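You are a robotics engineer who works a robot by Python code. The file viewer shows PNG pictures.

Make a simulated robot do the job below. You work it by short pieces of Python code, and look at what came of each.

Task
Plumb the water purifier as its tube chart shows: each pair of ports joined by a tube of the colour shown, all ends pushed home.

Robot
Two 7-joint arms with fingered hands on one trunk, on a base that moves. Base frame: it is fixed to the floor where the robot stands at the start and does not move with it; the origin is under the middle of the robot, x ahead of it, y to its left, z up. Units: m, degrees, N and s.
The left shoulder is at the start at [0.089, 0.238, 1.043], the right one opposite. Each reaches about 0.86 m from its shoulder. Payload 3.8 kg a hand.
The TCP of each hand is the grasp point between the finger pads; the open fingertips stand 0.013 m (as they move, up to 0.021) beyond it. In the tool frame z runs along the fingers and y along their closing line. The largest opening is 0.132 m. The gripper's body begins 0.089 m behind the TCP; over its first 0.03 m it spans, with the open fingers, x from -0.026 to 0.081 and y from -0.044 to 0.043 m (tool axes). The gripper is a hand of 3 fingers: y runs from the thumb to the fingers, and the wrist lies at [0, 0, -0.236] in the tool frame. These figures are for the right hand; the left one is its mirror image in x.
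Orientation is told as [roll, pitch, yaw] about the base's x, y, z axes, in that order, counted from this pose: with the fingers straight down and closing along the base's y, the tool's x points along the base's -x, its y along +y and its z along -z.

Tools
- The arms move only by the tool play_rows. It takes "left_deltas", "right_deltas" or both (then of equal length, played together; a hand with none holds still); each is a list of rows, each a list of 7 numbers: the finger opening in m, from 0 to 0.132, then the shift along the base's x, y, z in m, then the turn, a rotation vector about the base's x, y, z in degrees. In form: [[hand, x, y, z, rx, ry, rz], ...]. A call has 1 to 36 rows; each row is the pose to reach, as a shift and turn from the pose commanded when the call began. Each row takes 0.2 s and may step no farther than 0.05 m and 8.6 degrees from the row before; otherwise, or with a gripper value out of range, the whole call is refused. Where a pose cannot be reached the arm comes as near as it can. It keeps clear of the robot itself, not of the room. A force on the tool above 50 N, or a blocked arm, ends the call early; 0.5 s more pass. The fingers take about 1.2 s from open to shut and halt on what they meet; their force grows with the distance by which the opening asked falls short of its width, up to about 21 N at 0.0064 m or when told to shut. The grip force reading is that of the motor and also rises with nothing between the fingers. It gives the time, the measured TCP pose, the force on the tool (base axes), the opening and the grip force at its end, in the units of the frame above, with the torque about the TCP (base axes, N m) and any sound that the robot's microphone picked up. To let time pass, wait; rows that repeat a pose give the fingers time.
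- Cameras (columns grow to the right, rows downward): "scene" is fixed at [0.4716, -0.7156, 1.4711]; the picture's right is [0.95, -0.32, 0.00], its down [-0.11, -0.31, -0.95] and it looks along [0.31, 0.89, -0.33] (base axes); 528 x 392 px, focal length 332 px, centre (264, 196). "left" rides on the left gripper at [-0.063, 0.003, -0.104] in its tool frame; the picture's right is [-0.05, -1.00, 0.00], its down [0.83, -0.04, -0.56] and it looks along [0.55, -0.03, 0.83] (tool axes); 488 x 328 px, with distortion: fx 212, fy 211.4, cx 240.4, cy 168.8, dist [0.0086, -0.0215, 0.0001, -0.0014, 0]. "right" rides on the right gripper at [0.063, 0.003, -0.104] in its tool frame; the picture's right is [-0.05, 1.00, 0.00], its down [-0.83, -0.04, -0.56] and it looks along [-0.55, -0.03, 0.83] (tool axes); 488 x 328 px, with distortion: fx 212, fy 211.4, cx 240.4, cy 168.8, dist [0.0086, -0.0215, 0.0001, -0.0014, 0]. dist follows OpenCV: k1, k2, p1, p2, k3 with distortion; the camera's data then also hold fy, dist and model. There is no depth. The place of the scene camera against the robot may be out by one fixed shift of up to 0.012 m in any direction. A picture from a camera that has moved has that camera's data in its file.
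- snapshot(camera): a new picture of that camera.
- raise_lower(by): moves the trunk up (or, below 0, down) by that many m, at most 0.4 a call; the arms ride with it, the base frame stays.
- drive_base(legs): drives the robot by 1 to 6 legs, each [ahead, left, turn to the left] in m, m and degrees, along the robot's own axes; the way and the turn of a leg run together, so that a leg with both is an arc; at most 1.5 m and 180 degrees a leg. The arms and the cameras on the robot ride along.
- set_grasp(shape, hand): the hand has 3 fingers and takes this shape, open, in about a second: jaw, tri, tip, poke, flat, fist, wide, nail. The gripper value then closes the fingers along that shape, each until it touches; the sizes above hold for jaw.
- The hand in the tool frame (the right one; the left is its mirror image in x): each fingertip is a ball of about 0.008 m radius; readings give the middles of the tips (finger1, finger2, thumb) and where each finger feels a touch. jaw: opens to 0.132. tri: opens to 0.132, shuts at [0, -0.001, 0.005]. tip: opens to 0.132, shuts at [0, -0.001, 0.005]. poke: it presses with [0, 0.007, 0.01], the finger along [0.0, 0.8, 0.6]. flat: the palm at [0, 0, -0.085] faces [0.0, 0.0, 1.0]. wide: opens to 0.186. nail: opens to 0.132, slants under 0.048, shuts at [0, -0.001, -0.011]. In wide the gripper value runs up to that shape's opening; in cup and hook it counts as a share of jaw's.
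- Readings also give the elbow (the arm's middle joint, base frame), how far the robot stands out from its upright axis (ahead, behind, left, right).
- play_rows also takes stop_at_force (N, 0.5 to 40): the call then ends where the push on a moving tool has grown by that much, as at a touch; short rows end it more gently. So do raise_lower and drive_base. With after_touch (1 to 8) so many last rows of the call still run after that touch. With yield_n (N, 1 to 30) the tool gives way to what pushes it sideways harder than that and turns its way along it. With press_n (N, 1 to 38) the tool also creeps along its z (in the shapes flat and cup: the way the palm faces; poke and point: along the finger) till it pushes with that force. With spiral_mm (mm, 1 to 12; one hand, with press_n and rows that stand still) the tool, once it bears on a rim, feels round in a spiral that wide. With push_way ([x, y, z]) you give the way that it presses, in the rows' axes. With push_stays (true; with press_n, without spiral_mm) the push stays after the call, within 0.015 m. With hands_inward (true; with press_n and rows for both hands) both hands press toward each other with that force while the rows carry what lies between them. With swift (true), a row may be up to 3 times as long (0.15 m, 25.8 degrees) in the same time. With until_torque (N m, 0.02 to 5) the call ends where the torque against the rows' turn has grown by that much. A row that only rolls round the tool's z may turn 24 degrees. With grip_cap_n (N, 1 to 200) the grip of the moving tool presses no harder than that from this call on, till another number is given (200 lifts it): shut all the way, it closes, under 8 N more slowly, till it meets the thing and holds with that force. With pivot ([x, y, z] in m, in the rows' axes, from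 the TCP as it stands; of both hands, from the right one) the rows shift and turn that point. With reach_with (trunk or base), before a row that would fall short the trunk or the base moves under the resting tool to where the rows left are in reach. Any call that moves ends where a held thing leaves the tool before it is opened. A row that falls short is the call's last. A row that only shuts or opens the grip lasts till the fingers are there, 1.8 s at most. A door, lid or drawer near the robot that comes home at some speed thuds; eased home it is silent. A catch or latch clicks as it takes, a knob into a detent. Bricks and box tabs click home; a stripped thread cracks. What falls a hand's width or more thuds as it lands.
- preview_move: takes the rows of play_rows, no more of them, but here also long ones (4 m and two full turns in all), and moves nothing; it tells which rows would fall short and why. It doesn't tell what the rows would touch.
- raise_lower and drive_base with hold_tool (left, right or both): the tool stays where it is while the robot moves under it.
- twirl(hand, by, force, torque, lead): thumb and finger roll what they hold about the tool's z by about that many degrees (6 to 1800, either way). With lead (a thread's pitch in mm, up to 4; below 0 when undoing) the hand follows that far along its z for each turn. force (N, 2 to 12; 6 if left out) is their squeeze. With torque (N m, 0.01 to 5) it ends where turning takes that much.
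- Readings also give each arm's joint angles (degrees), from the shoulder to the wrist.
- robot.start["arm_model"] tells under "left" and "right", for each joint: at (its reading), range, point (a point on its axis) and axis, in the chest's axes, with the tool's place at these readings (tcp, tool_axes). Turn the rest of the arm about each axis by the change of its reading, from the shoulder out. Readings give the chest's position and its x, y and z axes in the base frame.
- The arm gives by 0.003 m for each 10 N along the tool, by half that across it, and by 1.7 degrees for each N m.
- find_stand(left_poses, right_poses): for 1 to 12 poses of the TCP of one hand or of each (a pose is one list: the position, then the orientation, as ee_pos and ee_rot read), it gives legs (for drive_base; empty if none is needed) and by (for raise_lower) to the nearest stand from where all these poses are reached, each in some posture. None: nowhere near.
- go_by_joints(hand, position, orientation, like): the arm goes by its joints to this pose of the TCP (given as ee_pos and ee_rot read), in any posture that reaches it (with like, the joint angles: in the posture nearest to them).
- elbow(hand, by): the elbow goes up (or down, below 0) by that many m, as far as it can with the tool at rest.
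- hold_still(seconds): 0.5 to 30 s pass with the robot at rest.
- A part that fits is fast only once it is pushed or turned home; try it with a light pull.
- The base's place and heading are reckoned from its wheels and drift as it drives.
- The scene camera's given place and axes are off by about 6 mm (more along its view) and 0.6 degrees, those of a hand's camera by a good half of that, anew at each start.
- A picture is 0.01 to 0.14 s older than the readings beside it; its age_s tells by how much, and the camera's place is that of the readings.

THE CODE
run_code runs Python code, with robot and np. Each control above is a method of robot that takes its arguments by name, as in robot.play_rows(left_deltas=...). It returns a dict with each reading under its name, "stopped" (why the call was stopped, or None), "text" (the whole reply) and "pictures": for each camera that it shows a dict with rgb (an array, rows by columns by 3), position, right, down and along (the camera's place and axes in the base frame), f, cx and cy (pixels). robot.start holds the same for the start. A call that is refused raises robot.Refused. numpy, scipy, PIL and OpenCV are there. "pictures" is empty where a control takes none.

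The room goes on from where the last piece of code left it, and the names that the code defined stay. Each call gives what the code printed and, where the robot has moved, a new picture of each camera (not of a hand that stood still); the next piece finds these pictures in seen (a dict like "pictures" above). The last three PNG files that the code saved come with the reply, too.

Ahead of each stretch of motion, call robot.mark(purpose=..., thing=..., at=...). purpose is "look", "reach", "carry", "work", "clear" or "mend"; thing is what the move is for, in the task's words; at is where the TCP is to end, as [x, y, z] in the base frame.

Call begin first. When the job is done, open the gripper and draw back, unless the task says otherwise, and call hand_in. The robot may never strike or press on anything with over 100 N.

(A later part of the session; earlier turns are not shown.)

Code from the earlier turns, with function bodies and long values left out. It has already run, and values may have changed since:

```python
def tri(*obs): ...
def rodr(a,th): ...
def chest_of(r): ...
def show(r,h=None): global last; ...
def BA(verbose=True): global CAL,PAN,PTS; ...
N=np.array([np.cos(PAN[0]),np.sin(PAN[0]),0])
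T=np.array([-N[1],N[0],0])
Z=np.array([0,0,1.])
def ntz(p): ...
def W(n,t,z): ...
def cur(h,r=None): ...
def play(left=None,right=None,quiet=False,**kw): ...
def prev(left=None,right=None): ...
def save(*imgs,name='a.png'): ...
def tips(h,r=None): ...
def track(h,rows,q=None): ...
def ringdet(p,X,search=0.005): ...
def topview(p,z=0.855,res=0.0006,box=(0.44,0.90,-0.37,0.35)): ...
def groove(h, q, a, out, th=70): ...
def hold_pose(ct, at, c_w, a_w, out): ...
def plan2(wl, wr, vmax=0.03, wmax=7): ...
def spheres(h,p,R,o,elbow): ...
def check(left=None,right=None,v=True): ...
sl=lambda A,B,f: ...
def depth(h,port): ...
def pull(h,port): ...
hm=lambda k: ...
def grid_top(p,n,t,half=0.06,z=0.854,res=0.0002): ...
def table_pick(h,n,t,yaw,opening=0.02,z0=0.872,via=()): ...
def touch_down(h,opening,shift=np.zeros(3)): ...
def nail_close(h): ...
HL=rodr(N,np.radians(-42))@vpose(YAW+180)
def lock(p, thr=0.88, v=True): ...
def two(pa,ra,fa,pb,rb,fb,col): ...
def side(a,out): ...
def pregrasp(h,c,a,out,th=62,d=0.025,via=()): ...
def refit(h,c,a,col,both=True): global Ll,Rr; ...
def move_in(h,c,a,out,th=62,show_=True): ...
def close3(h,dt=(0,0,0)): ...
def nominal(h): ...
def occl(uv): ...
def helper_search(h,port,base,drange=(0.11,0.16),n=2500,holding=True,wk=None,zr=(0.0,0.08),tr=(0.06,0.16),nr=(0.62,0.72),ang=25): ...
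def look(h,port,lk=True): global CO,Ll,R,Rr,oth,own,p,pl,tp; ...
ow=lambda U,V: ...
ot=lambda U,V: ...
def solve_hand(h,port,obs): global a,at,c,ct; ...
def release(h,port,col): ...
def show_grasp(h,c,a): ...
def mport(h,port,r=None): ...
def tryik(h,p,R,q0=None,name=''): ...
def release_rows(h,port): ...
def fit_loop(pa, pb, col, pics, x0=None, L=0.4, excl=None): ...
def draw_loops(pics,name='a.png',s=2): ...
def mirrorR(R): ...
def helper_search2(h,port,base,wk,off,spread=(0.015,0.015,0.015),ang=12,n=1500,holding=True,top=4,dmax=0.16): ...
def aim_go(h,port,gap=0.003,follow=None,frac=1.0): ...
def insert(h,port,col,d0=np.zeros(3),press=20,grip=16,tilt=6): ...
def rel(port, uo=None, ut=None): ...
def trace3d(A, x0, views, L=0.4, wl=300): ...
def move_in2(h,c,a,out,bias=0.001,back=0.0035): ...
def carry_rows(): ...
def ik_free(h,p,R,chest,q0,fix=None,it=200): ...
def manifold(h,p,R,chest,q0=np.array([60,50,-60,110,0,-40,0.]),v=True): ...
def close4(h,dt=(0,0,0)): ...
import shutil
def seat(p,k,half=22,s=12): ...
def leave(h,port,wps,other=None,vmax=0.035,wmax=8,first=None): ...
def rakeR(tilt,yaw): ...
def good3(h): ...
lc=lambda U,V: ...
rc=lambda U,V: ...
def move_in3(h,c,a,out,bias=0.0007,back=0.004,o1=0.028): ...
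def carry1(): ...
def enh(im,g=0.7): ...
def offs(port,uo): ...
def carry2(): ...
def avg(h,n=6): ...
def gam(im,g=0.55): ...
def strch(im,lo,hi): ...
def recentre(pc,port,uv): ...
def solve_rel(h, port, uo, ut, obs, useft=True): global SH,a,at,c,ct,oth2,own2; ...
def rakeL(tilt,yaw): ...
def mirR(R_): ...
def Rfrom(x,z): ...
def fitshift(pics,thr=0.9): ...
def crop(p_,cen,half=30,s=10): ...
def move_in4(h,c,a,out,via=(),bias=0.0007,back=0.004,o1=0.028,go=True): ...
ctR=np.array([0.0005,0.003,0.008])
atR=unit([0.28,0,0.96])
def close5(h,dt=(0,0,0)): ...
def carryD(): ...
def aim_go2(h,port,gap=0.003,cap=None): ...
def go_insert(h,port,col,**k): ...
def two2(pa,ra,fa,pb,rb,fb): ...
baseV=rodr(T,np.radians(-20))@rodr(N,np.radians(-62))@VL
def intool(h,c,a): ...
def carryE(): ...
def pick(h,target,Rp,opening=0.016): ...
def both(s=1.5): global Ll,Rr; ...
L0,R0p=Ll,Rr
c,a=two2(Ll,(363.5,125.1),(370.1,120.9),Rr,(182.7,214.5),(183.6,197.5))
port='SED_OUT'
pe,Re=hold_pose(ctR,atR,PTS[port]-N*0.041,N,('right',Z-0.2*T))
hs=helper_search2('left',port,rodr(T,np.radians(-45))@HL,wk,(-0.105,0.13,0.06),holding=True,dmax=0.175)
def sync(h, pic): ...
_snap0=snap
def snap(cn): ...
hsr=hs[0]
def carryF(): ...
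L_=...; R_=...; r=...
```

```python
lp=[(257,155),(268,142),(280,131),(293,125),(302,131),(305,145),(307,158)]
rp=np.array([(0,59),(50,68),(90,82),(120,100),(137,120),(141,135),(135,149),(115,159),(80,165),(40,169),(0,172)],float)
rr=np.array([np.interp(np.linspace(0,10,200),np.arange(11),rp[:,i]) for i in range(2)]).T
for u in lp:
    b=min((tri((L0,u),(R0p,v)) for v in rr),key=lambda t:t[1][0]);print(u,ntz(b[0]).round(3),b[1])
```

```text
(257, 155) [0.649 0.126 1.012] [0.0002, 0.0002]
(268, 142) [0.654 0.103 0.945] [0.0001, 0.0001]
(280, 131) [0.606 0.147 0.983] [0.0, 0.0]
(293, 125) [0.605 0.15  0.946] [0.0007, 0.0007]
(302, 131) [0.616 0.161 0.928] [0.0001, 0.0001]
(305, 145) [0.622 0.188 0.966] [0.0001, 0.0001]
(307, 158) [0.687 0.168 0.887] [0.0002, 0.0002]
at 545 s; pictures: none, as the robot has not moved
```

```python
pL,RL=cur('left');pR,RR=cur('right');ch=chest_of(last)
Rh=rodr(T,np.radians(8))@HL;ph=W(0.655,0.23,1.095);o2=-N-0.7*T
pg,Rg=groove('right',W(0.585,0.245,0.91),-Z,o2,th=58);pw=pg+side(-Z,o2)*0.065+Z*0.015
q=tryik('right',pg,Rg);p2,R2=hold_pose(ctR,atR,PTS['CAR_IN']-N*0.041,N,('right',-T+0.8*Z));tryik('right',p2,R2,q)
wr=[(W(0.68,0.15,1.0),sl(RR,Rg,0.05),0.03),(W(0.595,0.15,0.995),sl(RR,Rg,0.35),0.03),(W(0.54,0.18,0.96),sl(RR,Rg,0.8),0.03),(pw,Rg,0.03)]
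wl=[(pL,RL,0),(pL+W(-0.005,0,0.005),sl(RL,Rh,0.05),0),(W(0.69,0.28,1.065),sl(RL,Rh,0.35),0),(W(0.665,0.25,1.09),sl(RL,Rh,0.8),0),(ph,Rh,0)]
rows=leave('right',port,wr,wl,first=-N*0.016+RR[:,0]*0.02-RR[:,1]*0.0);check(**rows);r=prev(**rows);print([t[2].round(2).tolist() for t in track('right',rows['right'])][::3])
```

```text
right True [ 84.  13. -72. 106.  44. -86. -18.] margin 29.0 elbow [ 0.54 -0.12  1.09] wrist dist 0.422
 right True [ 119.   65. -106.  133.   11.  -70. -103.] margin 11.0 elbow [ 0.47 -0.34  1.32] wrist dist 0.304
sleeve in tool [-0.0008  0.0054  0.0036]
left end q [103.  78. -85.  96. 145. -67. -57.] ok True min|j6| 27.0 {} {}
right end q [ 79.  15. -69. 121.  41. -97. -14.] ok True min|j6| 74.0 {'low': (0.013, 'kn', 0)} {'low': (0.002, 'tip', 0)}
rows 25 hand-hand (0.06, 'tip', 'kn', 3) TCP dist max/end 0.209 0.209
25 rows: every row is in reach
left fingertips at the last pose, as now bent (base frame): [[0.556, 0.402, 1.106], [0.578, 0.413, 1.102], [0.563, 0.417, 1.096]]
right fingertips at the last pose, as now bent (base frame): [[0.446, 0.335, 0.922], [0.453, 0.359, 0.932], [0.457, 0.34, 0.929]]
[[0.53, -0.06, 1.26], [0.53, -0.06, 1.29], [0.53, -0.06, 1.29], [0.54, -0.06, 1.26], [0.54, -0.07, 1.23], [0.55, -0.08, 1.2], [0.55, -0.1, 1.16], [0.55, -0.12, 1.11], [0.54, -0.14, 1.07]]
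at 545 s; pictures: scene
```

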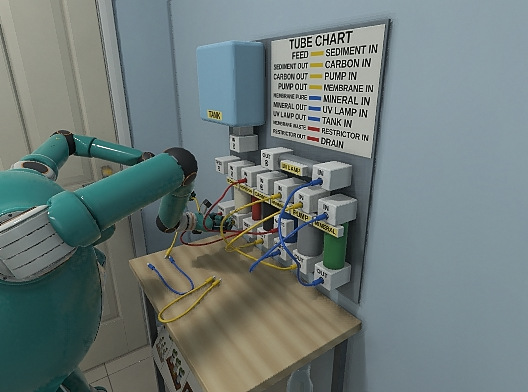

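```python
robot.mark(purpose='reach',thing='other end of the yellow tube',at=pw.tolist());r=play(**rows);both()
```

```text
stopped: None t 550.0
left pos [0.5677, 0.4007, 1.0946] rot [42.0, -8.1, -164.3] F [0.6, -0.6, 0.2] M [0.04, -0.01, -0.03] w 0.0001 gf 6.0 q [101.4, 78.1, -83.7, 95.8, 144.2, -68.4, -57.1]
right pos [0.4532, 0.3408, 0.9301] rot [0.3, -31.2, 50.7] F [-0.3, 0.2, -1.5] M [0.01, 0.01, 0.02] w 0.0312 gf 0.1 q [91.7, 18.3, -78.0, 120.4, 49.2, -87.0, -3.7]
left joints allow a turn about the tool's z of: [130.0, -240.0]
right joints allow a turn about the tool's z of: [220.0, -280.0]
stops so far: 1, the hardest at 51 N
at 550 s; pictures: scene, right, left, a.png
```

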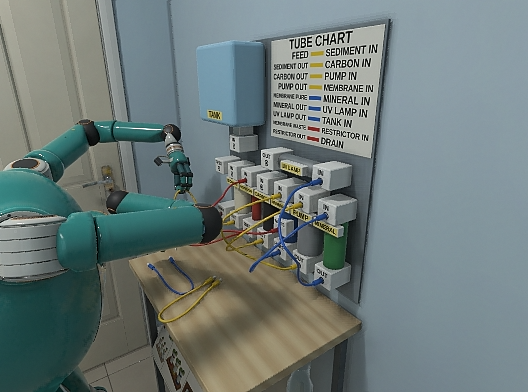

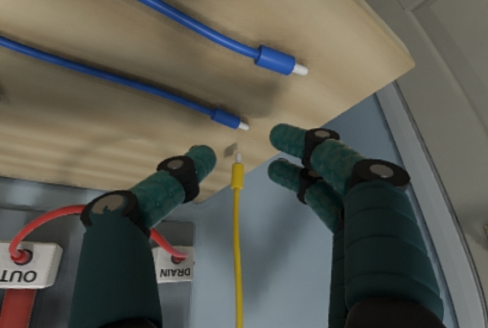

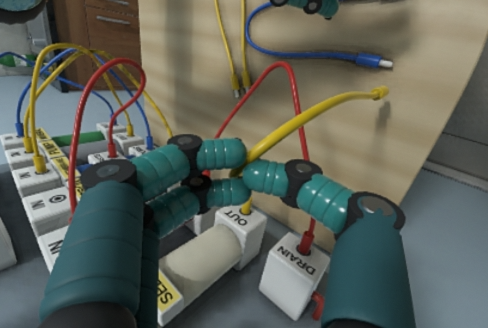

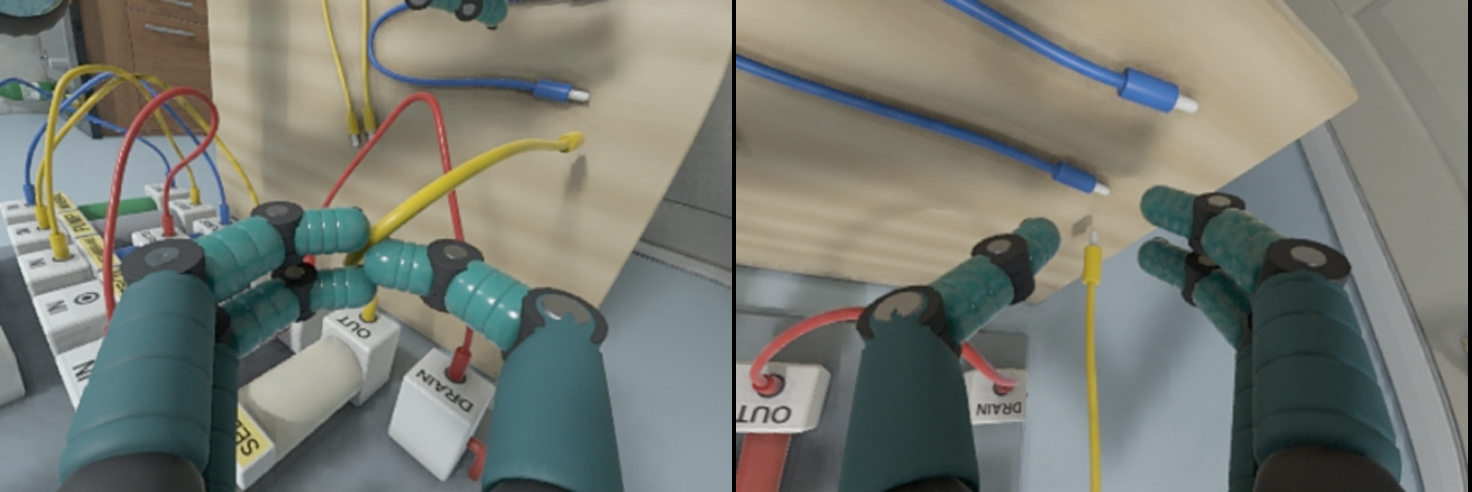

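```python
Ll=snap('left');Rr=snap('right');save(enh(crop(Ll,(380,95),20,15)),enh(crop(Rr,(237,172),30,10)))
```

```text
crop origin 360 75 scale 15
crop origin 207 142 scale 10
at 551 s; pictures: a.png
```

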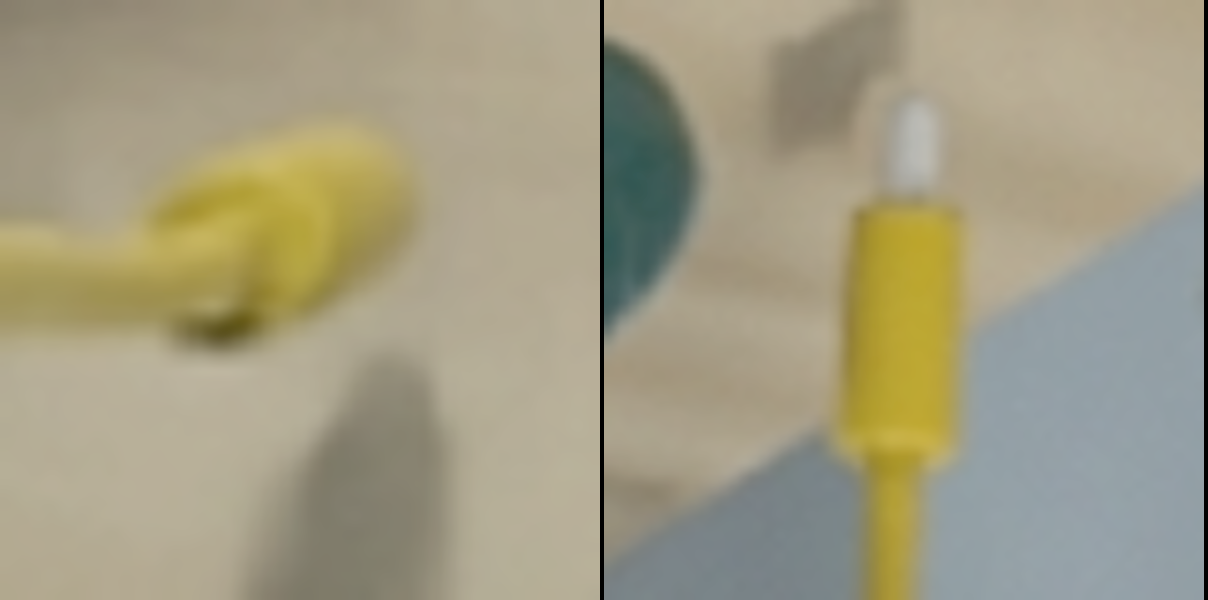

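```python
c,a=two2(Ll,(375.9,92),(382.5,88.3),Rr,(236.2,186.7),(237.5,163.5));shutil.copy('a.png','b.png')
port='CAR_IN';ch=chest_of(last)
pe,Re=hold_pose(ctR,atR,PTS[port]-N*0.041,N,('right',-T+0.9*Z));tryik('right',pe,Re)
wk=spheres('right',pe,Re,0,pe+Re@[0,0,-0.236])
hs=helper_search2('left',port,baseV,wk,(-0.07,0.155,0.075),holding=False,spread=(0.02,0.02,0.015))
if c[2]>0.875: move_in4('right',c,a,o2)
```

```text
res [ 0.  -0.1 -0.5  0.4 -0.1  0.4  0.5 -0.5]
tri err [0.0001, 0.0001] [0.0004, 0.0004] len 0.0255 c [0.611  0.2527 0.8986] a [-0.1415  0.0158 -0.9898]
crop origin 354 65 scale 10
crop origin 211 149 scale 10
 right True [ 125.   63. -113.  132.   13.  -69. -101.] margin 12.0 elbow [ 0.47 -0.32  1.35] wrist dist 0.306
helper [0.737 0.125 1.212] z [ 0.23 -0.91 -0.33] x [0.93 0.11 0.34] clear 27 view 64 [[241.0, 73.0], [245.0, 90.0], [249.0, 108.0]] [ 97.  72. -70.  96. 151. -38. -74.]
helper [0.733 0.126 1.24 ] z [ 0.24 -0.88 -0.42] x [0.93 0.1  0.35] clear 35 view 64 [[249.0, 67.0], [252.0, 84.0], [256.0, 102.0]] [104.  72. -73.  94. 145. -43. -65.]
helper [0.735 0.123 1.22 ] z [ 0.23 -0.89 -0.4 ] x [0.94 0.1  0.32] clear 26 view 64 [[240.0, 74.0], [243.0, 92.0], [247.0, 109.0]] [101.  71. -73.  95. 147. -41. -68.]
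helper [0.725 0.115 1.227] z [ 0.17 -0.93 -0.32] x [0.93 0.04 0.36] clear 29 view 63 [[263.0, 87.0], [267.0, 104.0], [270.0, 121.0]] [ 97.  70. -69.  94. 154. -42. -77.]
right end q [ 90.  16. -75.  96.  58. -73. -22.] ok True min|j6| 73.0 {} {}
rows 7 hand-hand (0.047, 'tip', 'body', 6) TCP dist max/end 0.206 0.195
7 rows: every row is in reach
right fingertips at the last pose, as now bent (base frame): [[0.496, 0.416, 0.898], [0.51, 0.432, 0.909], [0.539, 0.394, 0.9]]
stopped: None t 552.6
right pos [0.5204, 0.4081, 0.9071] rot [5.9, -26.2, 48.0] F [0.4, -0.2, -0.4] M [-0.01, 0.0, -0.04] w 0.018 gf 0.0 q [90.2, 15.2, -75.3, 95.8, 57.5, -73.2, -21.9]
right joints allow a turn about the tool's z of: [240.0, -170.0]
stops so far: 1, the hardest at 51 N
plug in tool [ 0.003  -0.0002  0.0071] [ 0.5047 -0.03    0.8628] axis at tips [ 0.0015 -0.0001] s -0.0031 0.365
crop origin 200 105 scale 6
crop origin 350 61 scale 10
at 553 s; pictures: scene, right, b.png, a.png
```

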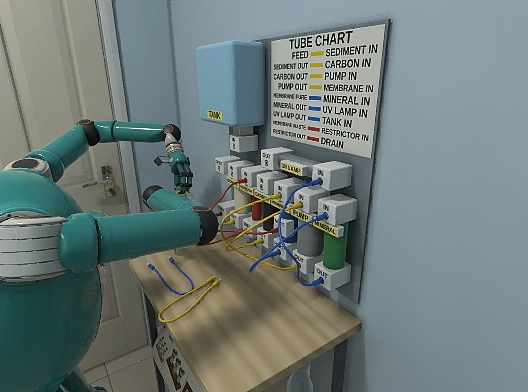

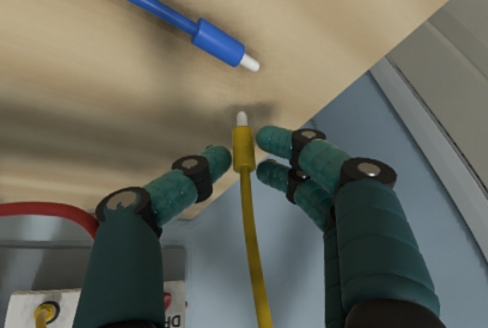

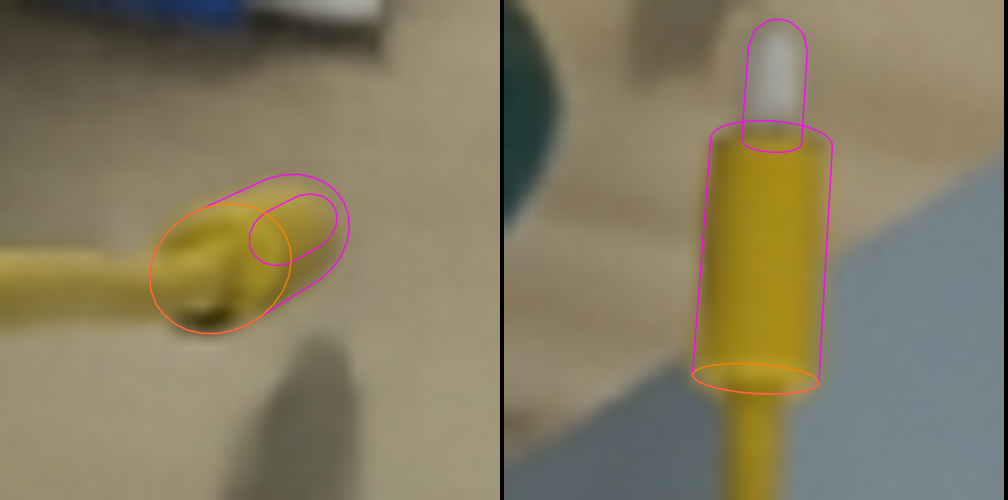

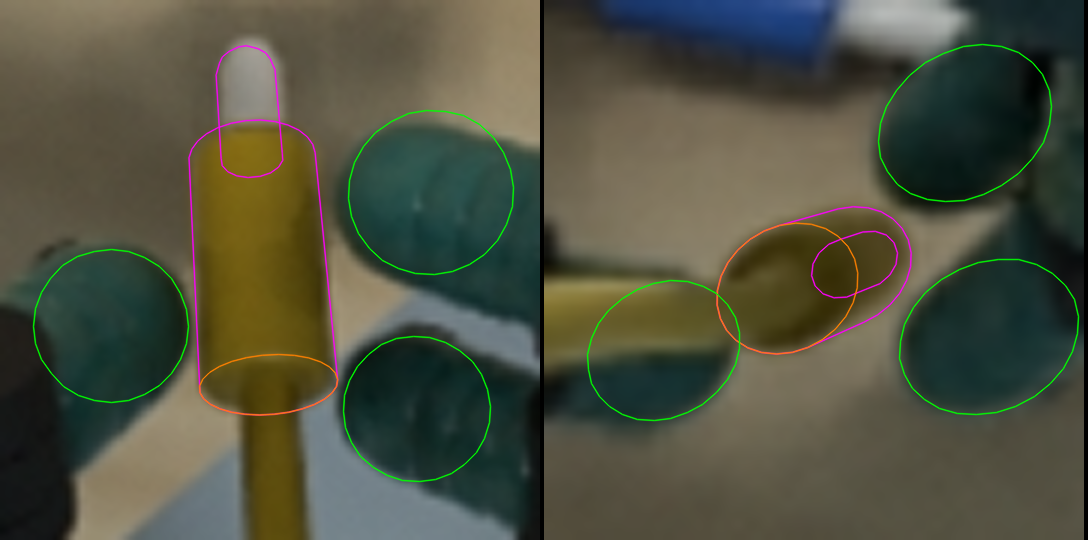

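```python
hsr=hs[1]
def carryG():
    pL,RL=cur('left');pR,RR=cur('right')
    wr=[(pR,RR,0),(pR+W(-0.02,0.0,0.02),sl(RR,Re,0.06),0),(W(0.585,0.20,1.03),sl(RR,Re,0.35),0),(W(0.625,0.125,1.15),sl(RR,Re,0.7),0),(W(0.675,0.03,1.19),sl(RR,Re,0.93),0),(pe-N*0.035+Z*0.008,Re,0),(pe,Re,0)]
    wl=[(pL-RL[:,2]*0.004,RL,0.032),(pL-RL[:,2]*0.04,RL,0.032),(W(0.68,0.32,1.17),sl(RL,hsr[1],0.3),0.02),(W(0.70,0.29,1.22),sl(RL,hsr[1],0.6),0.0),(W(0.72,0.21,1.24),sl(RL,hsr[1],0.9),0.0),(hsr[0]+W(-0.005,0.025,0.0),hsr[1],0.0),(hsr[0],hsr[1],0.0)]
    L_,R_=plan2(wl,wr,vmax=0.04,wmax=8)
    L_=[[0.03,0,0,0,0,0,0]]+[[max(r[0],0.03) if i<2 else r[0]]+r[1:] for i,r in enumerate(L_)];R_=[[0,0,0,0,0,0,0]]+[[0]+r[1:] for r in R_]
    return L_,R_
L_,R_=carryG();check(L_,R_);r=prev(L_,R_);print([(t[2].round(2).tolist(),round(t[0][3])) for t in track('right',R_)][::3])
```

```text
left end q [106.  72. -75.  94. 147. -42. -66.] ok True min|j6| 42.0 {'tank': (0.027, 'body', 19)} {}
right end q [ 122.   64. -109.  132.   13.  -70. -104.] ok True min|j6| 70.0 {} {}
rows 20 hand-hand (0.051, 'tip', 'body', 0) TCP dist max/end 0.203 0.171
20 rows: every row is in reach
left fingertips at the last pose, as now bent (base frame): [[0.656, 0.325, 1.243], [0.677, 0.337, 1.248], [0.668, 0.338, 1.235]]
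right fingertips at the last pose, as now bent (base frame): [[0.742, 0.171, 1.15], [0.731, 0.186, 1.135], [0.73, 0.197, 1.165]]
[([0.55, -0.12, 1.13], 96), ([0.55, -0.1, 1.18], 102), ([0.55, -0.09, 1.25], 109), ([0.53, -0.11, 1.31], 116), ([0.51, -0.15, 1.36], 125), ([0.49, -0.24, 1.38], 137), ([0.47, -0.33, 1.34], 135)]
at 553 s; pictures: scene
```

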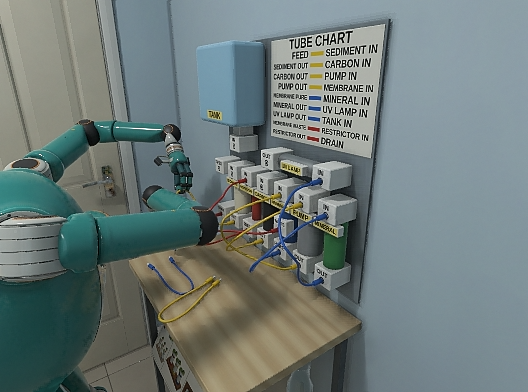

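```python
close5('right',(0.0017,-0.001,-0.0004))
if good3('right'):
    L_,R_=carryG();r=prev(L_,R_)
    if 'every row' in r['text']:
        robot.mark(purpose='carry',thing='yellow tube to CARBON IN',at=pe.tolist());r=play(L_,R_);print(r['right_fingertips']);ct,at=ctR,atR;shutil.copy('a.png','b.png');look('right',port)
```

```text
stopped: None t 554.1
right pos [0.5193, 0.4059, 0.905] rot [5.9, -26.2, 48.0] F [-1.7, -0.9, -0.1] M [0.02, 0.05, -0.06] w 0.0107 gf 10.1 q [90.0, 15.6, -75.4, 96.4, 57.3, -73.2, -21.7]
left_mean force: [0.23, 0.1, -0.35]
right_mean force: [-0.82, -0.52, 0.02]
right_touch: [[0.0055, 0.0084, 0.0068], [-0.0065, 0.0071, 0.002], [0.0, -0.0016, 0.003]]
right joints allow a turn about the tool's z of: [240.0, -170.0]
stops so far: 1, the hardest at 51 N
[[0.0117, 0.0108, 0.0043], [-0.0116, 0.0107, 0.0041], [-0.0001, -0.009, 0.002]]
crop origin 201 111 scale 7
grasp ok True
20 rows: every row is in reach
left fingertips at the last pose, as now bent (base frame): [[0.655, 0.324, 1.244], [0.675, 0.336, 1.249], [0.666, 0.337, 1.236]]
right fingertips at the last pose, as now bent (base frame): [[0.741, 0.174, 1.154], [0.73, 0.189, 1.14], [0.73, 0.193, 1.162]]
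stopped: None t 559.4
left pos [0.669, 0.3217, 1.2393] rot [63.4, 20.1, -158.3] F [0.6, -0.3, -0.3] M [-0.01, 0.0, 0.0] w 0.0001 gf 6.3 q [101.8, 71.7, -68.9, 94.3, 142.1, -44.3, -62.4]
right pos [0.731, 0.186, 1.1555] rot [-75.8, 40.1, 127.2] F [0.5, -0.2, -0.2] M [0.02, -0.04, -0.02] w 0.0088 gf 10.4 q [122.7, 63.3, -109.5, 131.9, 13.1, -69.3, -103.9]
right_touch: [[0.0063, 0.0064, 0.0062], [-0.0068, 0.0074, 0.0019], [-0.0002, -0.0023, 0.0027]]
left joints allow a turn about the tool's z of: [120.0, -250.0]
right joints allow a turn about the tool's z of: [360.0, -100.0]
stops so far: 1, the hardest at 51 N
[[0.0122, 0.0099, 0.0041], [-0.0117, 0.0096, 0.0046], [-0.0001, -0.009, 0.002]]
lock 3 [ 0.2 -1.4  0.2  0.  -0.2  0.2]
pred tip [-0.0129 -0.0008  0.0007] [ 1.     -0.0026 -0.0003] F [ 0.4 -0.3 -0.2]
crop origin 205 110 scale 8
crop origin 220 55 scale 10
at 560 s; pictures: scene, right, left, b.png, a.png
```

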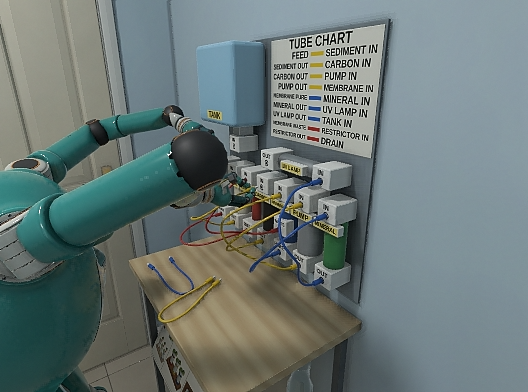

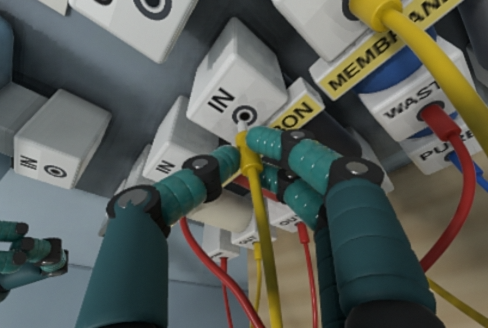

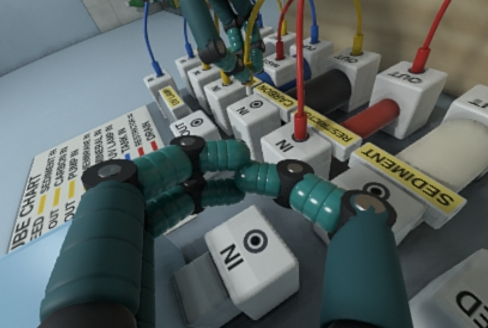

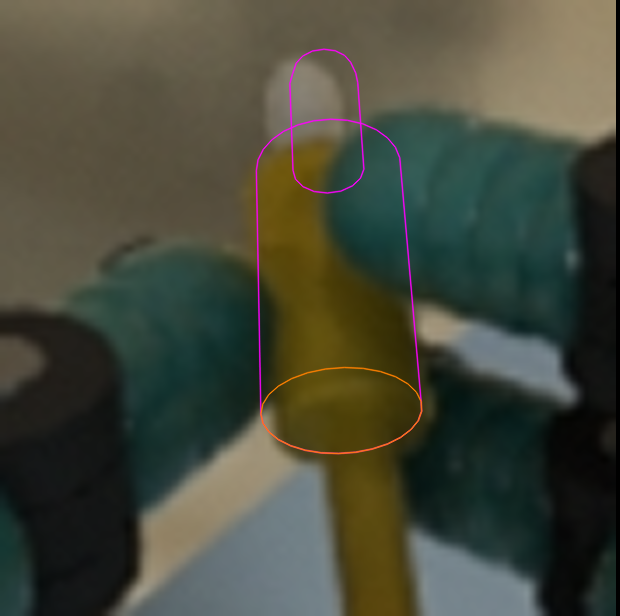

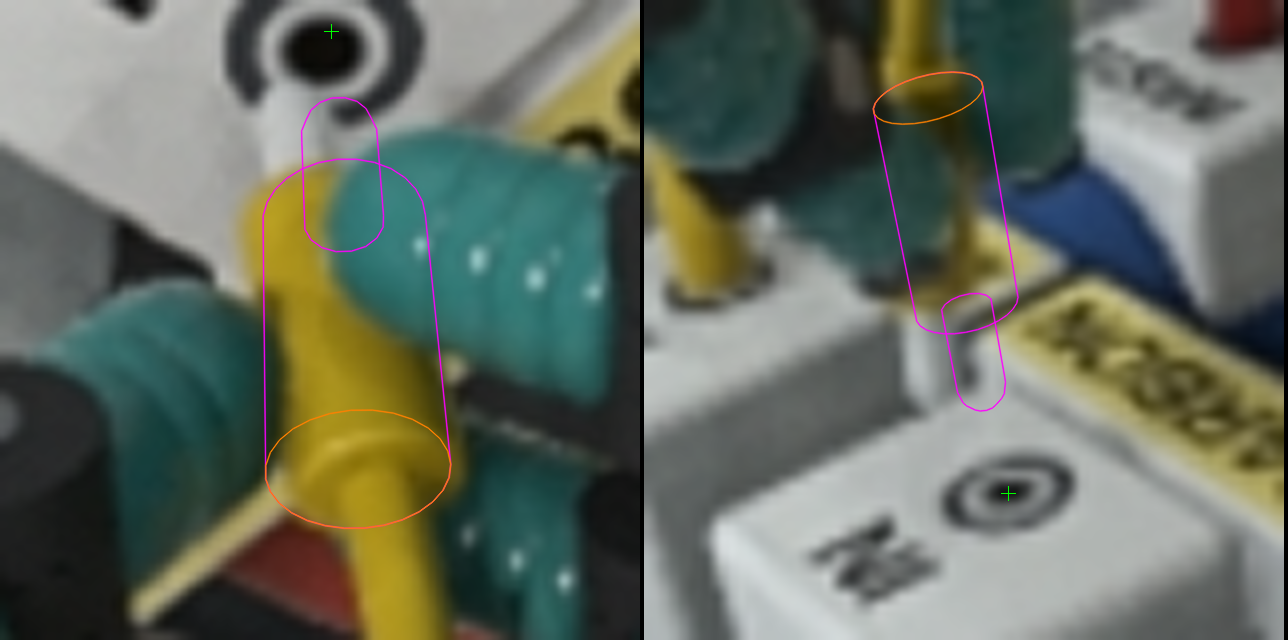

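```python
solve_rel('right',port,ow(323,50),ot(1008,493),[('o','rear',ow(372,478),0.6),('o','ball',ow(298,120),0.5),('t','front',ot(925,300),1.0),('t','ball',ot(930,385),0.6),('t','rear',ot(918,98),1.0)]);shutil.copy('a.png','b.png')
if np.degrees(np.arccos(a@N))<14: aim_go2('right',port,gap=0.003)
```

```text
res [ 0.1  0.4 -0.1 -0.7  0.5  0.4  1.1  0.4 -0.6 -1.4 -0.3  0.5 -0.9]
shift [ 0.0009 -0.0015  0.0002] in hand [0.0019 0.0024 0.0057] [ 0.3482 -0.1177  0.93  ] dir [0.9904 0.0217 0.1365] tip [-0.014  -0.0028  0.0063]
crop origin 205 110 scale 8
crop origin 220 55 scale 10
right end q [ 127.   63. -109.  128.   27.  -63. -108.] ok True min|j6| 63.0 {'low': (0.037, 'kn', 2)} {}
rows 3 hand-hand (0.098, 'tip', 'kn', 2) TCP dist max/end 0.172 0.172
stopped: None t 562.9
right pos [0.7384, 0.1932, 1.1532] rot [-66.8, 36.8, 131.7] F [-0.2, 0.6, 0.6] M [0.0, -0.03, 0.0] w 0.0078 gf 10.5 q [126.2, 62.7, -108.4, 127.4, 26.4, -62.8, -108.0]
right_touch: [[0.0069, 0.007, 0.0069], [-0.0078, 0.0061, 0.0025], [-0.0006, -0.0012, 0.0029]]
right joints allow a turn about the tool's z of: [360.0, -100.0]
stops so far: 1, the hardest at 51 N
[[0.0122, 0.0099, 0.0041], [-0.0117, 0.0096, 0.0046], [-0.0001, -0.009, 0.002]]
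lock 2 [ 0.3 -1.5  0.2  0.  -0.2  0.1]
pred tip [-0.0036  0.0005 -0.0002] [1.     0.0011 0.0007] F [-0.   0.6  0.6]
crop origin 205 110 scale 8
crop origin 222 61 scale 10
at 563 s; pictures: scene, right, b.png, a.png
```

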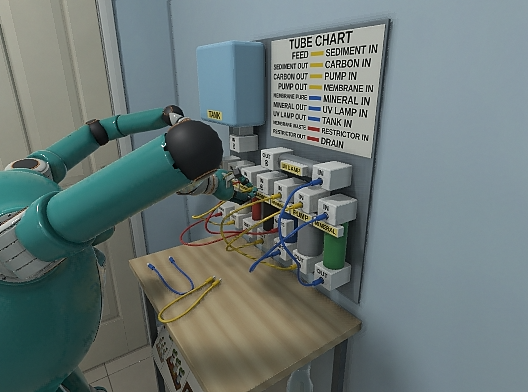

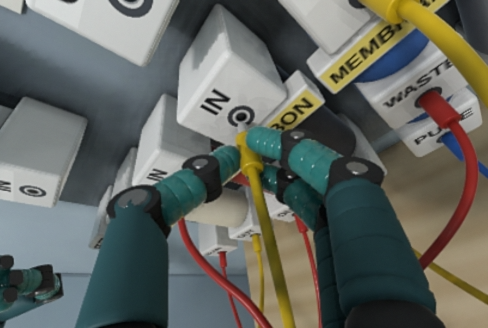

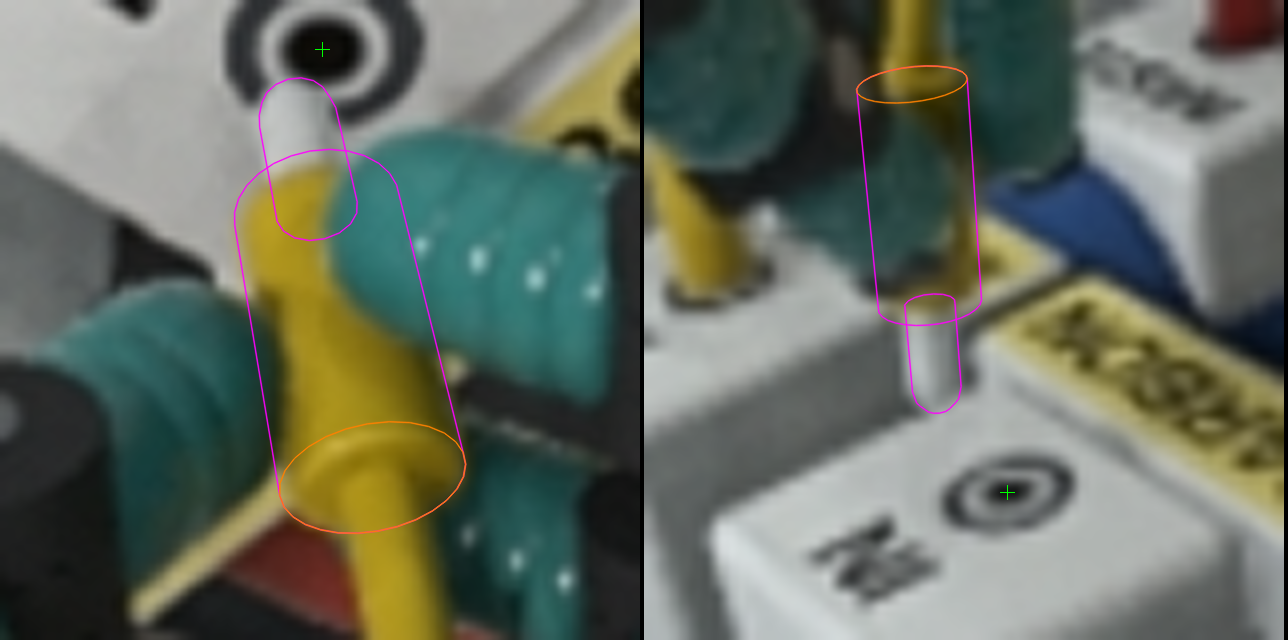

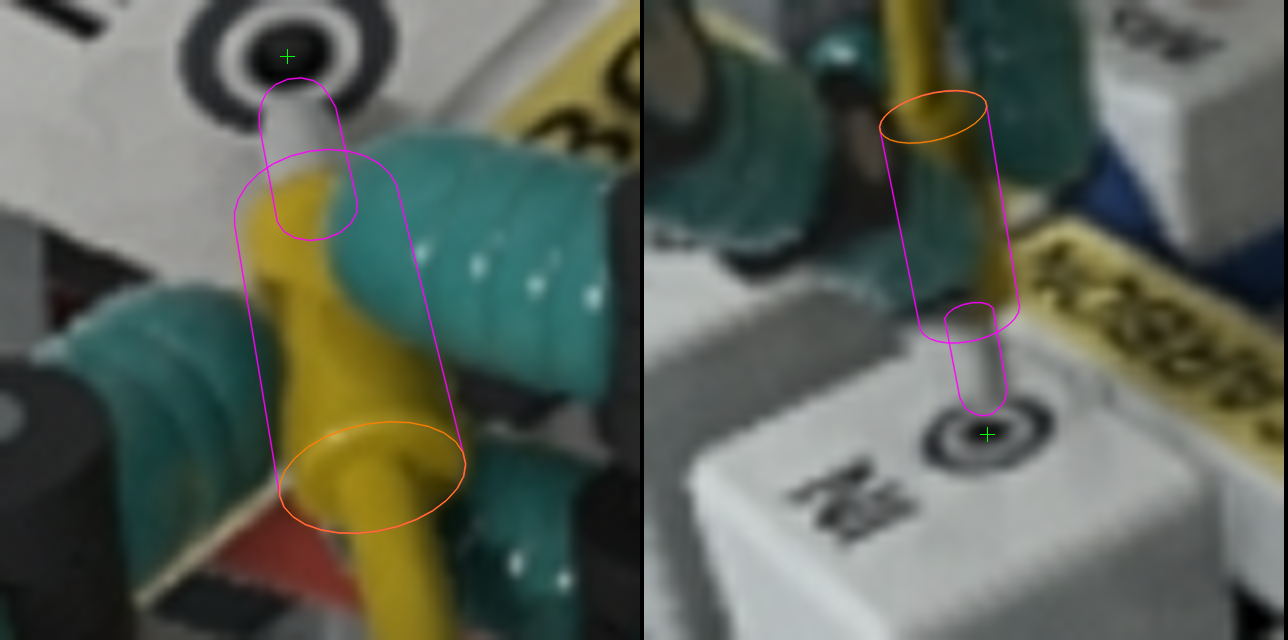

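```python
solve_rel('right',port,ow(288,55),ot(988,433),[('o','rear',ow(374,478),0.6),('o','ball',ow(298,128),0.5),('t','front',ot(968,312),0.8),('t','ball',ot(980,388),0.6),('t','rear',ot(930,115),1.0)]);shutil.copy('a.png','b.png')
go_insert('right',port,'yellow',press=20,grip=16,tilt=5)
```

```text
res [ 0.1  0.2 -0.3 -0.6  0.3 -0.2  1.1 -0.4 -0.1 -0.5 -0.4  0.7 -0.9]
shift [-0.0001  0.0001 -0.0001] in hand [0.002  0.0025 0.0053] [ 0.319  -0.1234  0.9397] dir [ 0.9995  0.0277 -0.0157] tip [-0.0041  0.0012 -0.0006]
crop origin 205 110 scale 8
crop origin 222 61 scale 10
d0 [-0.     -0.0012  0.0006]
stopped: stopped in row 5 (right hand): the force on the tool changed by as much as was asked; the commanded pose now lies on the row's line, as far along as the tool got t 565.0
right pos [0.7525, 0.1943, 1.1553] rot [-66.9, 36.9, 131.5] F [2.6, 0.9, -0.2] M [0.0, -0.04, -0.03] w 0.0074 gf 9.9 q [125.7, 62.5, -108.4, 125.1, 26.3, -61.1, -108.8]
right_touch: [[0.0067, 0.0071, 0.0069], [-0.0061, 0.0054, 0.0016], [-0.0001, -0.0017, 0.0032]]
right joints allow a turn about the tool's z of: [360.0, -100.0]
stops so far: 1, the hardest at 51 N
stopped in row 5 (right hand): the force on the tool changed by as much as was asked; the commanded pose now lies on the row's line, as far along as the tool got
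depth [0.0086 0.0016 0.0021] [[0.0122, 0.0099, 0.0041], [-0.0117, 0.0096, 0.0046], [-0.0001, -0.009, 0.002]]
F [ 2.7  0.2 -0.2] Mport [-0.012 -0.031 -0.042]
stopped: None t 567.1
right pos [0.7605, 0.1992, 1.1544] rot [-71.2, 38.3, 126.5] F [-17.3, -5.7, 0.6] M [-0.05, 0.03, -0.16] w 0.0056 gf 16.2 q [123.5, 59.2, -108.1, 123.2, 22.0, -66.1, -106.1]
left_mean force: [-0.03, -0.02, 0.4]
right_mean force: [-16.7, -6.26, 0.3]
right_touch: [[0.0071, 0.0088, 0.0104], [-0.0073, 0.0067, 0.0014], [0.0007, -0.0002, 0.0034]]
right joints allow a turn about the tool's z of: [360.0, -100.0]
heard: snap
stops so far: 1, the hardest at 51 N
depth [0.0176 0.0028 0.0032] [[0.012, 0.0111, 0.0057], [-0.0118, 0.0069, 0.0039], [0.0001, -0.0068, 0.0018]]
F [-18.2  -0.8   0.6] Mport [-0.034 -0.015 -0.046]
stopped: None t 568.4
right pos [0.7585, 0.198, 1.1555] rot [-71.7, 38.5, 125.9] F [6.0, 3.9, -1.0] M [0.04, -0.06, -0.02] w 0.005 gf 12.3 q [123.5, 59.6, -108.0, 124.6, 21.4, -67.4, -105.7]
left_mean force: [0.02, 0.13, 0.0]
right_mean force: [-0.21, 1.39, -0.49]
right_touch: [[0.0071, 0.0075, 0.0071], [-0.0054, 0.0063, 0.0024], [-0.0001, -0.0011, 0.0026]]
right joints allow a turn about the tool's z of: [360.0, -100.0]
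stops so far: 1, the hardest at 51 N
pulled: depth [0.0154 0.002  0.0046] F [ 6.8  2.1 -1. ]
True
lock 2 [ 0.  -2.7  0.1  0.3 -0.3  0.1]
pred tip [0.0144 0.0007 0.0034] [ 0.9981 -0.0186  0.059 ] F [ 6.8  2.1 -1. ]
crop origin 205 110 scale 8
crop origin 223 74 scale 10
at 568 s; pictures: scene, right, b.png, a.png
```

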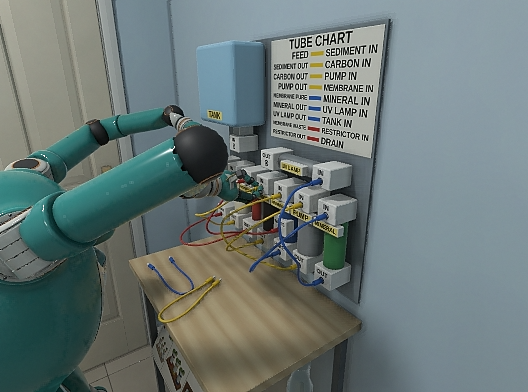

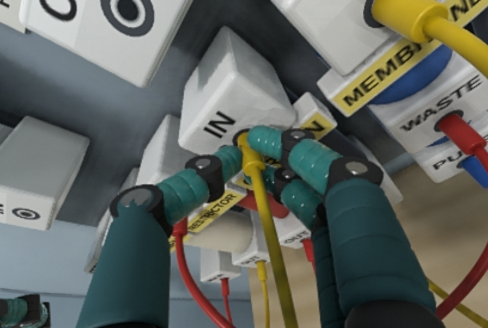

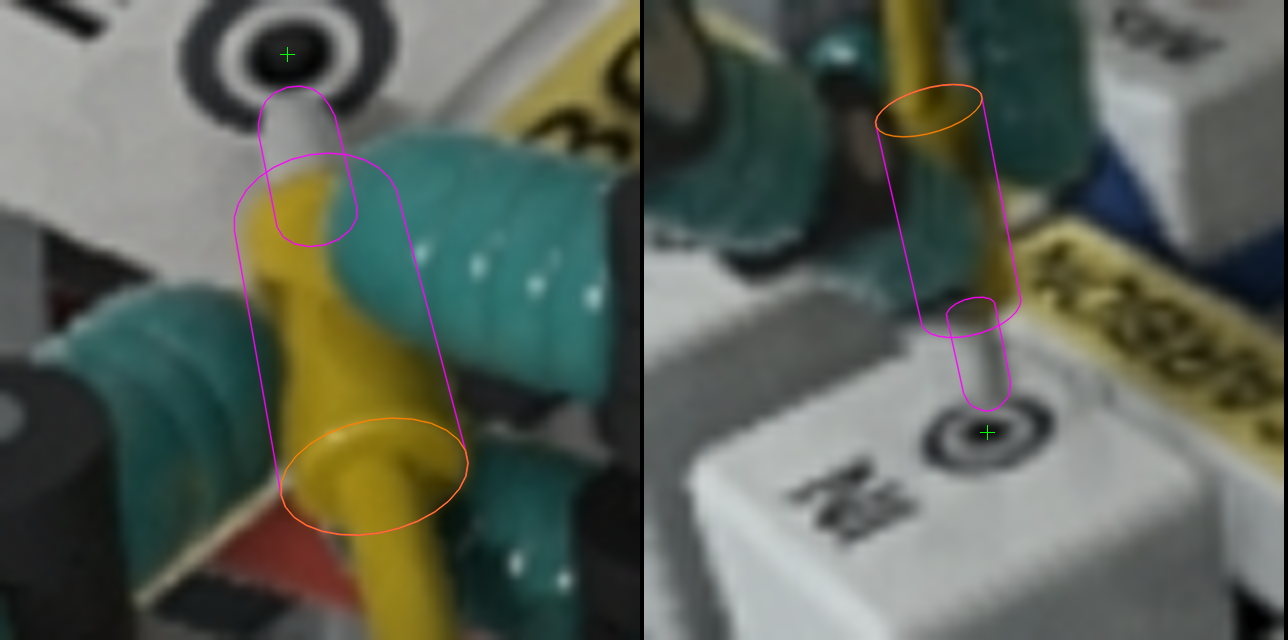

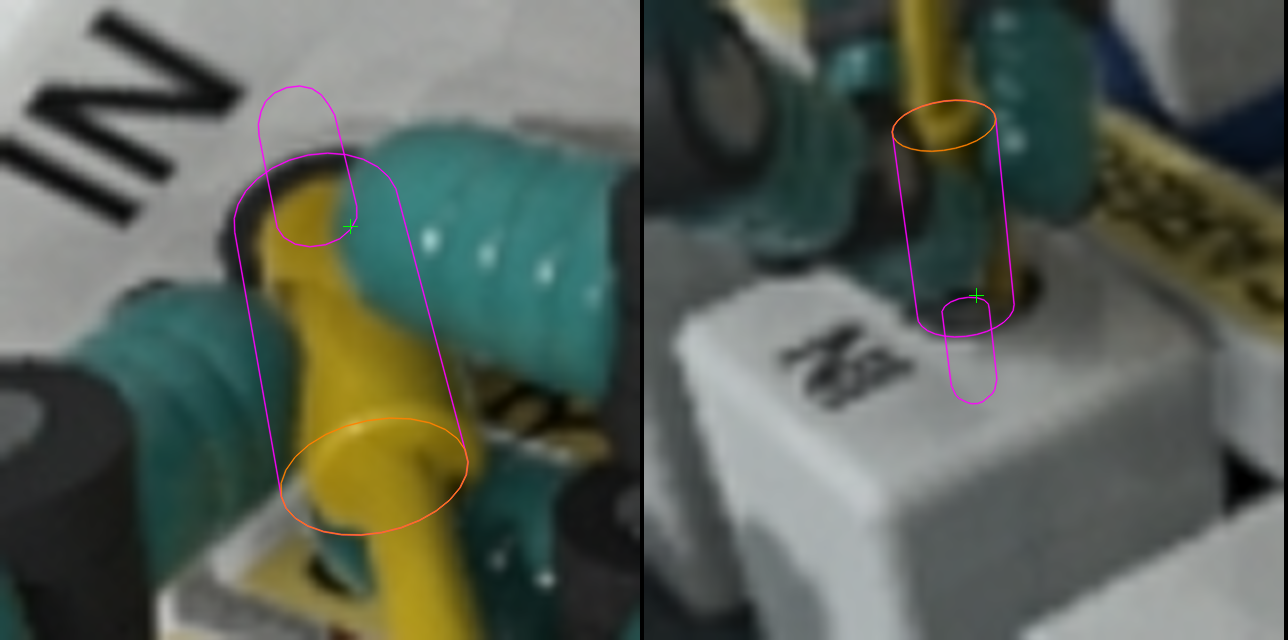

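```python
S=snap('scene');save(topview(S,res=0.0005,box=(0.38,0.72,-0.2,0.35)))
for k in ('SED_IN','FEED','TANK_IN','UV_OUT'):
    for nm,p_ in (('L',Ll),('R',Rr)):
        d_=ringdet(p_,PTS[k],0.008);print(k,nm,None if not d_ else (round(d_[1],2),np.round(np.array(d_[2:])*1e3,1)))
```

```text
SED_IN L (0.77, array([-2.8,  3.5]))
SED_IN R (0.16, array([-6.7,  0.4]))
FEED L None
FEED R (0.06, array([-1.3,  7.4]))
TANK_IN L (0.98, array([ 3.5, -0.1]))
TANK_IN R (0.96, array([ 1.1, -1.1]))
UV_OUT L (0.92, array([ 4.5, -0.1]))
UV_OUT R None
at 568 s; pictures: a.png
```

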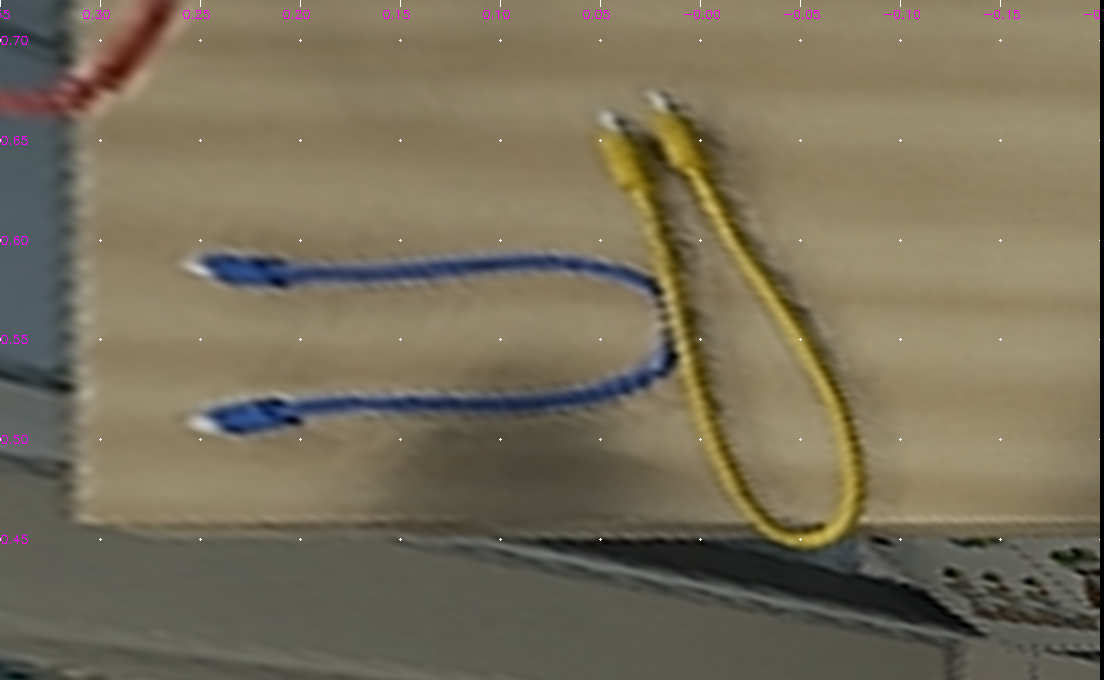

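```python
pL,RL=cur('left');pR,RR=cur('right');ch=chest_of(last)
Rp=rakeL(0,80);P1=W(0.46,-0.045,0.895)
Rw=groove('right',W(0.53,0.25,0.99),-Z,-T+0.5*N,th=58)[1]
wr=[(W(0.71,-0.04,1.2),sl(RR,Rw,0.12),0.03),(W(0.67,-0.03,1.22),sl(RR,Rw,0.4),0.03),(W(0.64,-0.02,1.215),sl(RR,Rw,0.62),0.03),(W(0.62,-0.02,1.21),sl(RR,Rw,0.75),0.03)]
wl=[(pL+W(-0.02,0.02,0),RL,0),(W(0.62,0.2,1.2),sl(RL,Rp,0.3),0.0),(W(0.52,0.15,1.07),sl(RL,Rp,0.62),0.01),(W(0.475,0.02,0.95),sl(RL,Rp,0.9),0.016),(P1,Rp,0.016)]
rows=leave('right',port,wr,wl,vmax=0.04);check(**rows);r=prev(**rows);print([t[2].round(2).tolist() for t in track('right',rows['right'])][::3]);print([t[2].round(2).tolist() for t in track('left',rows['left'])][::3])
```

```text
sleeve in tool [0.0016 0.0047 0.0051]
left end q [ 127.   11. -104.  106.  107.  -52.  100.] ok False min|j6| 41.0 {'tank': (0.028, 'body', 1)} {}
right end q [ 137.   72.  -96.  105.  132.  -71. -154.] ok True min|j6| 57.0 {'low': (0.019, 'kn', 0)} {'low': (0.006, 'tip', 0)}
rows 19 hand-hand (0.06, 'arm', 'kn', 18) TCP dist max/end 0.354 0.354
19 rows: every row is in reach
left fingertips at the last pose, as now bent (base frame): [[0.458, 0.07, 0.906], [0.457, 0.094, 0.906], [0.449, 0.081, 0.907]]
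right fingertips at the last pose, as now bent (base frame): [[0.602, 0.137, 1.199], [0.586, 0.154, 1.207], [0.606, 0.157, 1.211]]
[[0.48, -0.31, 1.34], [0.46, -0.34, 1.36], [0.42, -0.35, 1.38], [0.4, -0.36, 1.4], [0.39, -0.35, 1.41], [0.4, -0.35, 1.4], [0.41, -0.35, 1.39]]
[[0.46, 0.53, 1.28], [0.41, 0.56, 1.29], [0.35, 0.58, 1.32], [0.38, 0.56, 1.34], [0.45, 0.42, 1.41], [0.51, 0.28, 1.38], [0.52, 0.19, 1.31]]
at 568 s; pictures: scene
```

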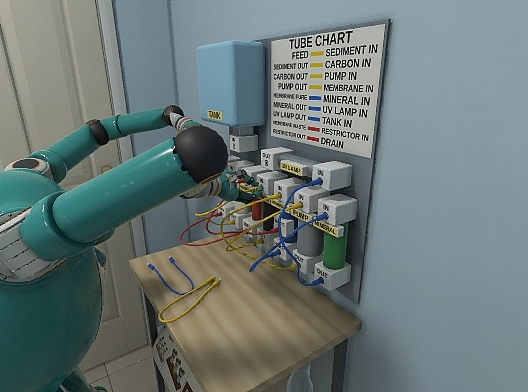

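```python
wr=[(W(0.72,-0.045,1.195),sl(RR,Rw,0.08),0.03),(W(0.685,-0.06,1.215),sl(RR,Rw,0.25),0.03),(W(0.66,-0.065,1.22),sl(RR,Rw,0.42),0.03),(W(0.645,-0.07,1.22),sl(RR,Rw,0.52),0.03)]
wl=[(pL+W(-0.02,0.02,0),RL,0),(W(0.63,0.18,1.2),sl(RL,Rp,0.3),0.0),(W(0.535,0.11,1.08),sl(RL,Rp,0.62),0.01),(W(0.48,0.0,0.95),sl(RL,Rp,0.9),0.016),(P1,Rp,0.016)]
rows=leave('right',port,wr,wl,vmax=0.04);check(**rows);r=prev(**rows);tk=track('left',rows['left']);print([(t[1],round(t[0][3]),round(t[0][4])) for t in tk])
if 'every row' in r['text'] and all(t[1] for t in tk):
    robot.mark(purpose='reach',thing='last yellow tube',at=(P1-Z*0.045).tolist());r=play(**rows);Ll=snap('left');Rr=snap('right')
    save(grid_top(Ll,0.47,-0.045),grid_top(Rr,0.47,-0.045));print([ntz(t) for t in tips('left')])
```

```text
sleeve in tool [0.0016 0.0047 0.0051]
left end q [ 122.   12. -100.  106.  102.  -57.  102.] ok True min|j6| 40.0 {'tank': (0.028, 'body', 1)} {}
right end q [ 144.   81. -101.  118.  112.  -63. -151.] ok True min|j6| 57.0 {'low': (0.019, 'kn', 0)} {'low': (0.006, 'tip', 0)}
rows 19 hand-hand (0.097, 'tip', 'kn', 1) TCP dist max/end 0.375 0.375
19 rows: every row is in reach
left fingertips at the last pose, as now bent (base frame): [[0.458, 0.07, 0.906], [0.457, 0.094, 0.906], [0.449, 0.081, 0.907]]
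right fingertips at the last pose, as now bent (base frame): [[0.643, 0.096, 1.21], [0.626, 0.113, 1.212], [0.643, 0.115, 1.223]]
[(True, 95, 142), (True, 95, 142), (True, 99, 142), (True, 106, 139), (True, 112, 134), (True, 117, 127), (True, 122, 121), (True, 128, 113), (True, 133, 106), (True, 136, 100), (True, 138, 96), (True, 139, 93), (True, 137, 92), (True, 133, 92), (True, 129, 93), (True, 123, 96), (True, 116, 98), (True, 109, 101), (True, 106, 102)]
stopped: None t 572.6
left pos [0.4556, 0.0825, 0.8947] rot [0.0, -0.2, -84.3] F [-0.2, -0.3, -0.2] M [0.01, -0.03, -0.01] w 0.0141 gf 0.0 q [120.5, 12.1, -98.8, 105.3, 101.3, -58.9, 101.7]
right pos [0.6383, 0.1097, 1.2208] rot [-33.1, 2.8, 140.9] F [-0.3, 0.3, -0.5] M [-0.02, -0.02, 0.01] w 0.0308 gf 0.1 q [143.7, 81.0, -100.2, 117.7, 111.6, -63.7, -150.8]
left joints allow a turn about the tool's z of: [270.0, -110.0]
right joints allow a turn about the tool's z of: [330.0, -20.0]
stops so far: 1, the hardest at 51 N
[array([ 0.4725, -0.0611,  0.9053]), array([ 0.4781, -0.0375,  0.9056]), array([ 0.4445, -0.0442,  0.9063])]
at 573 s; pictures: scene, right, left, a.png
```

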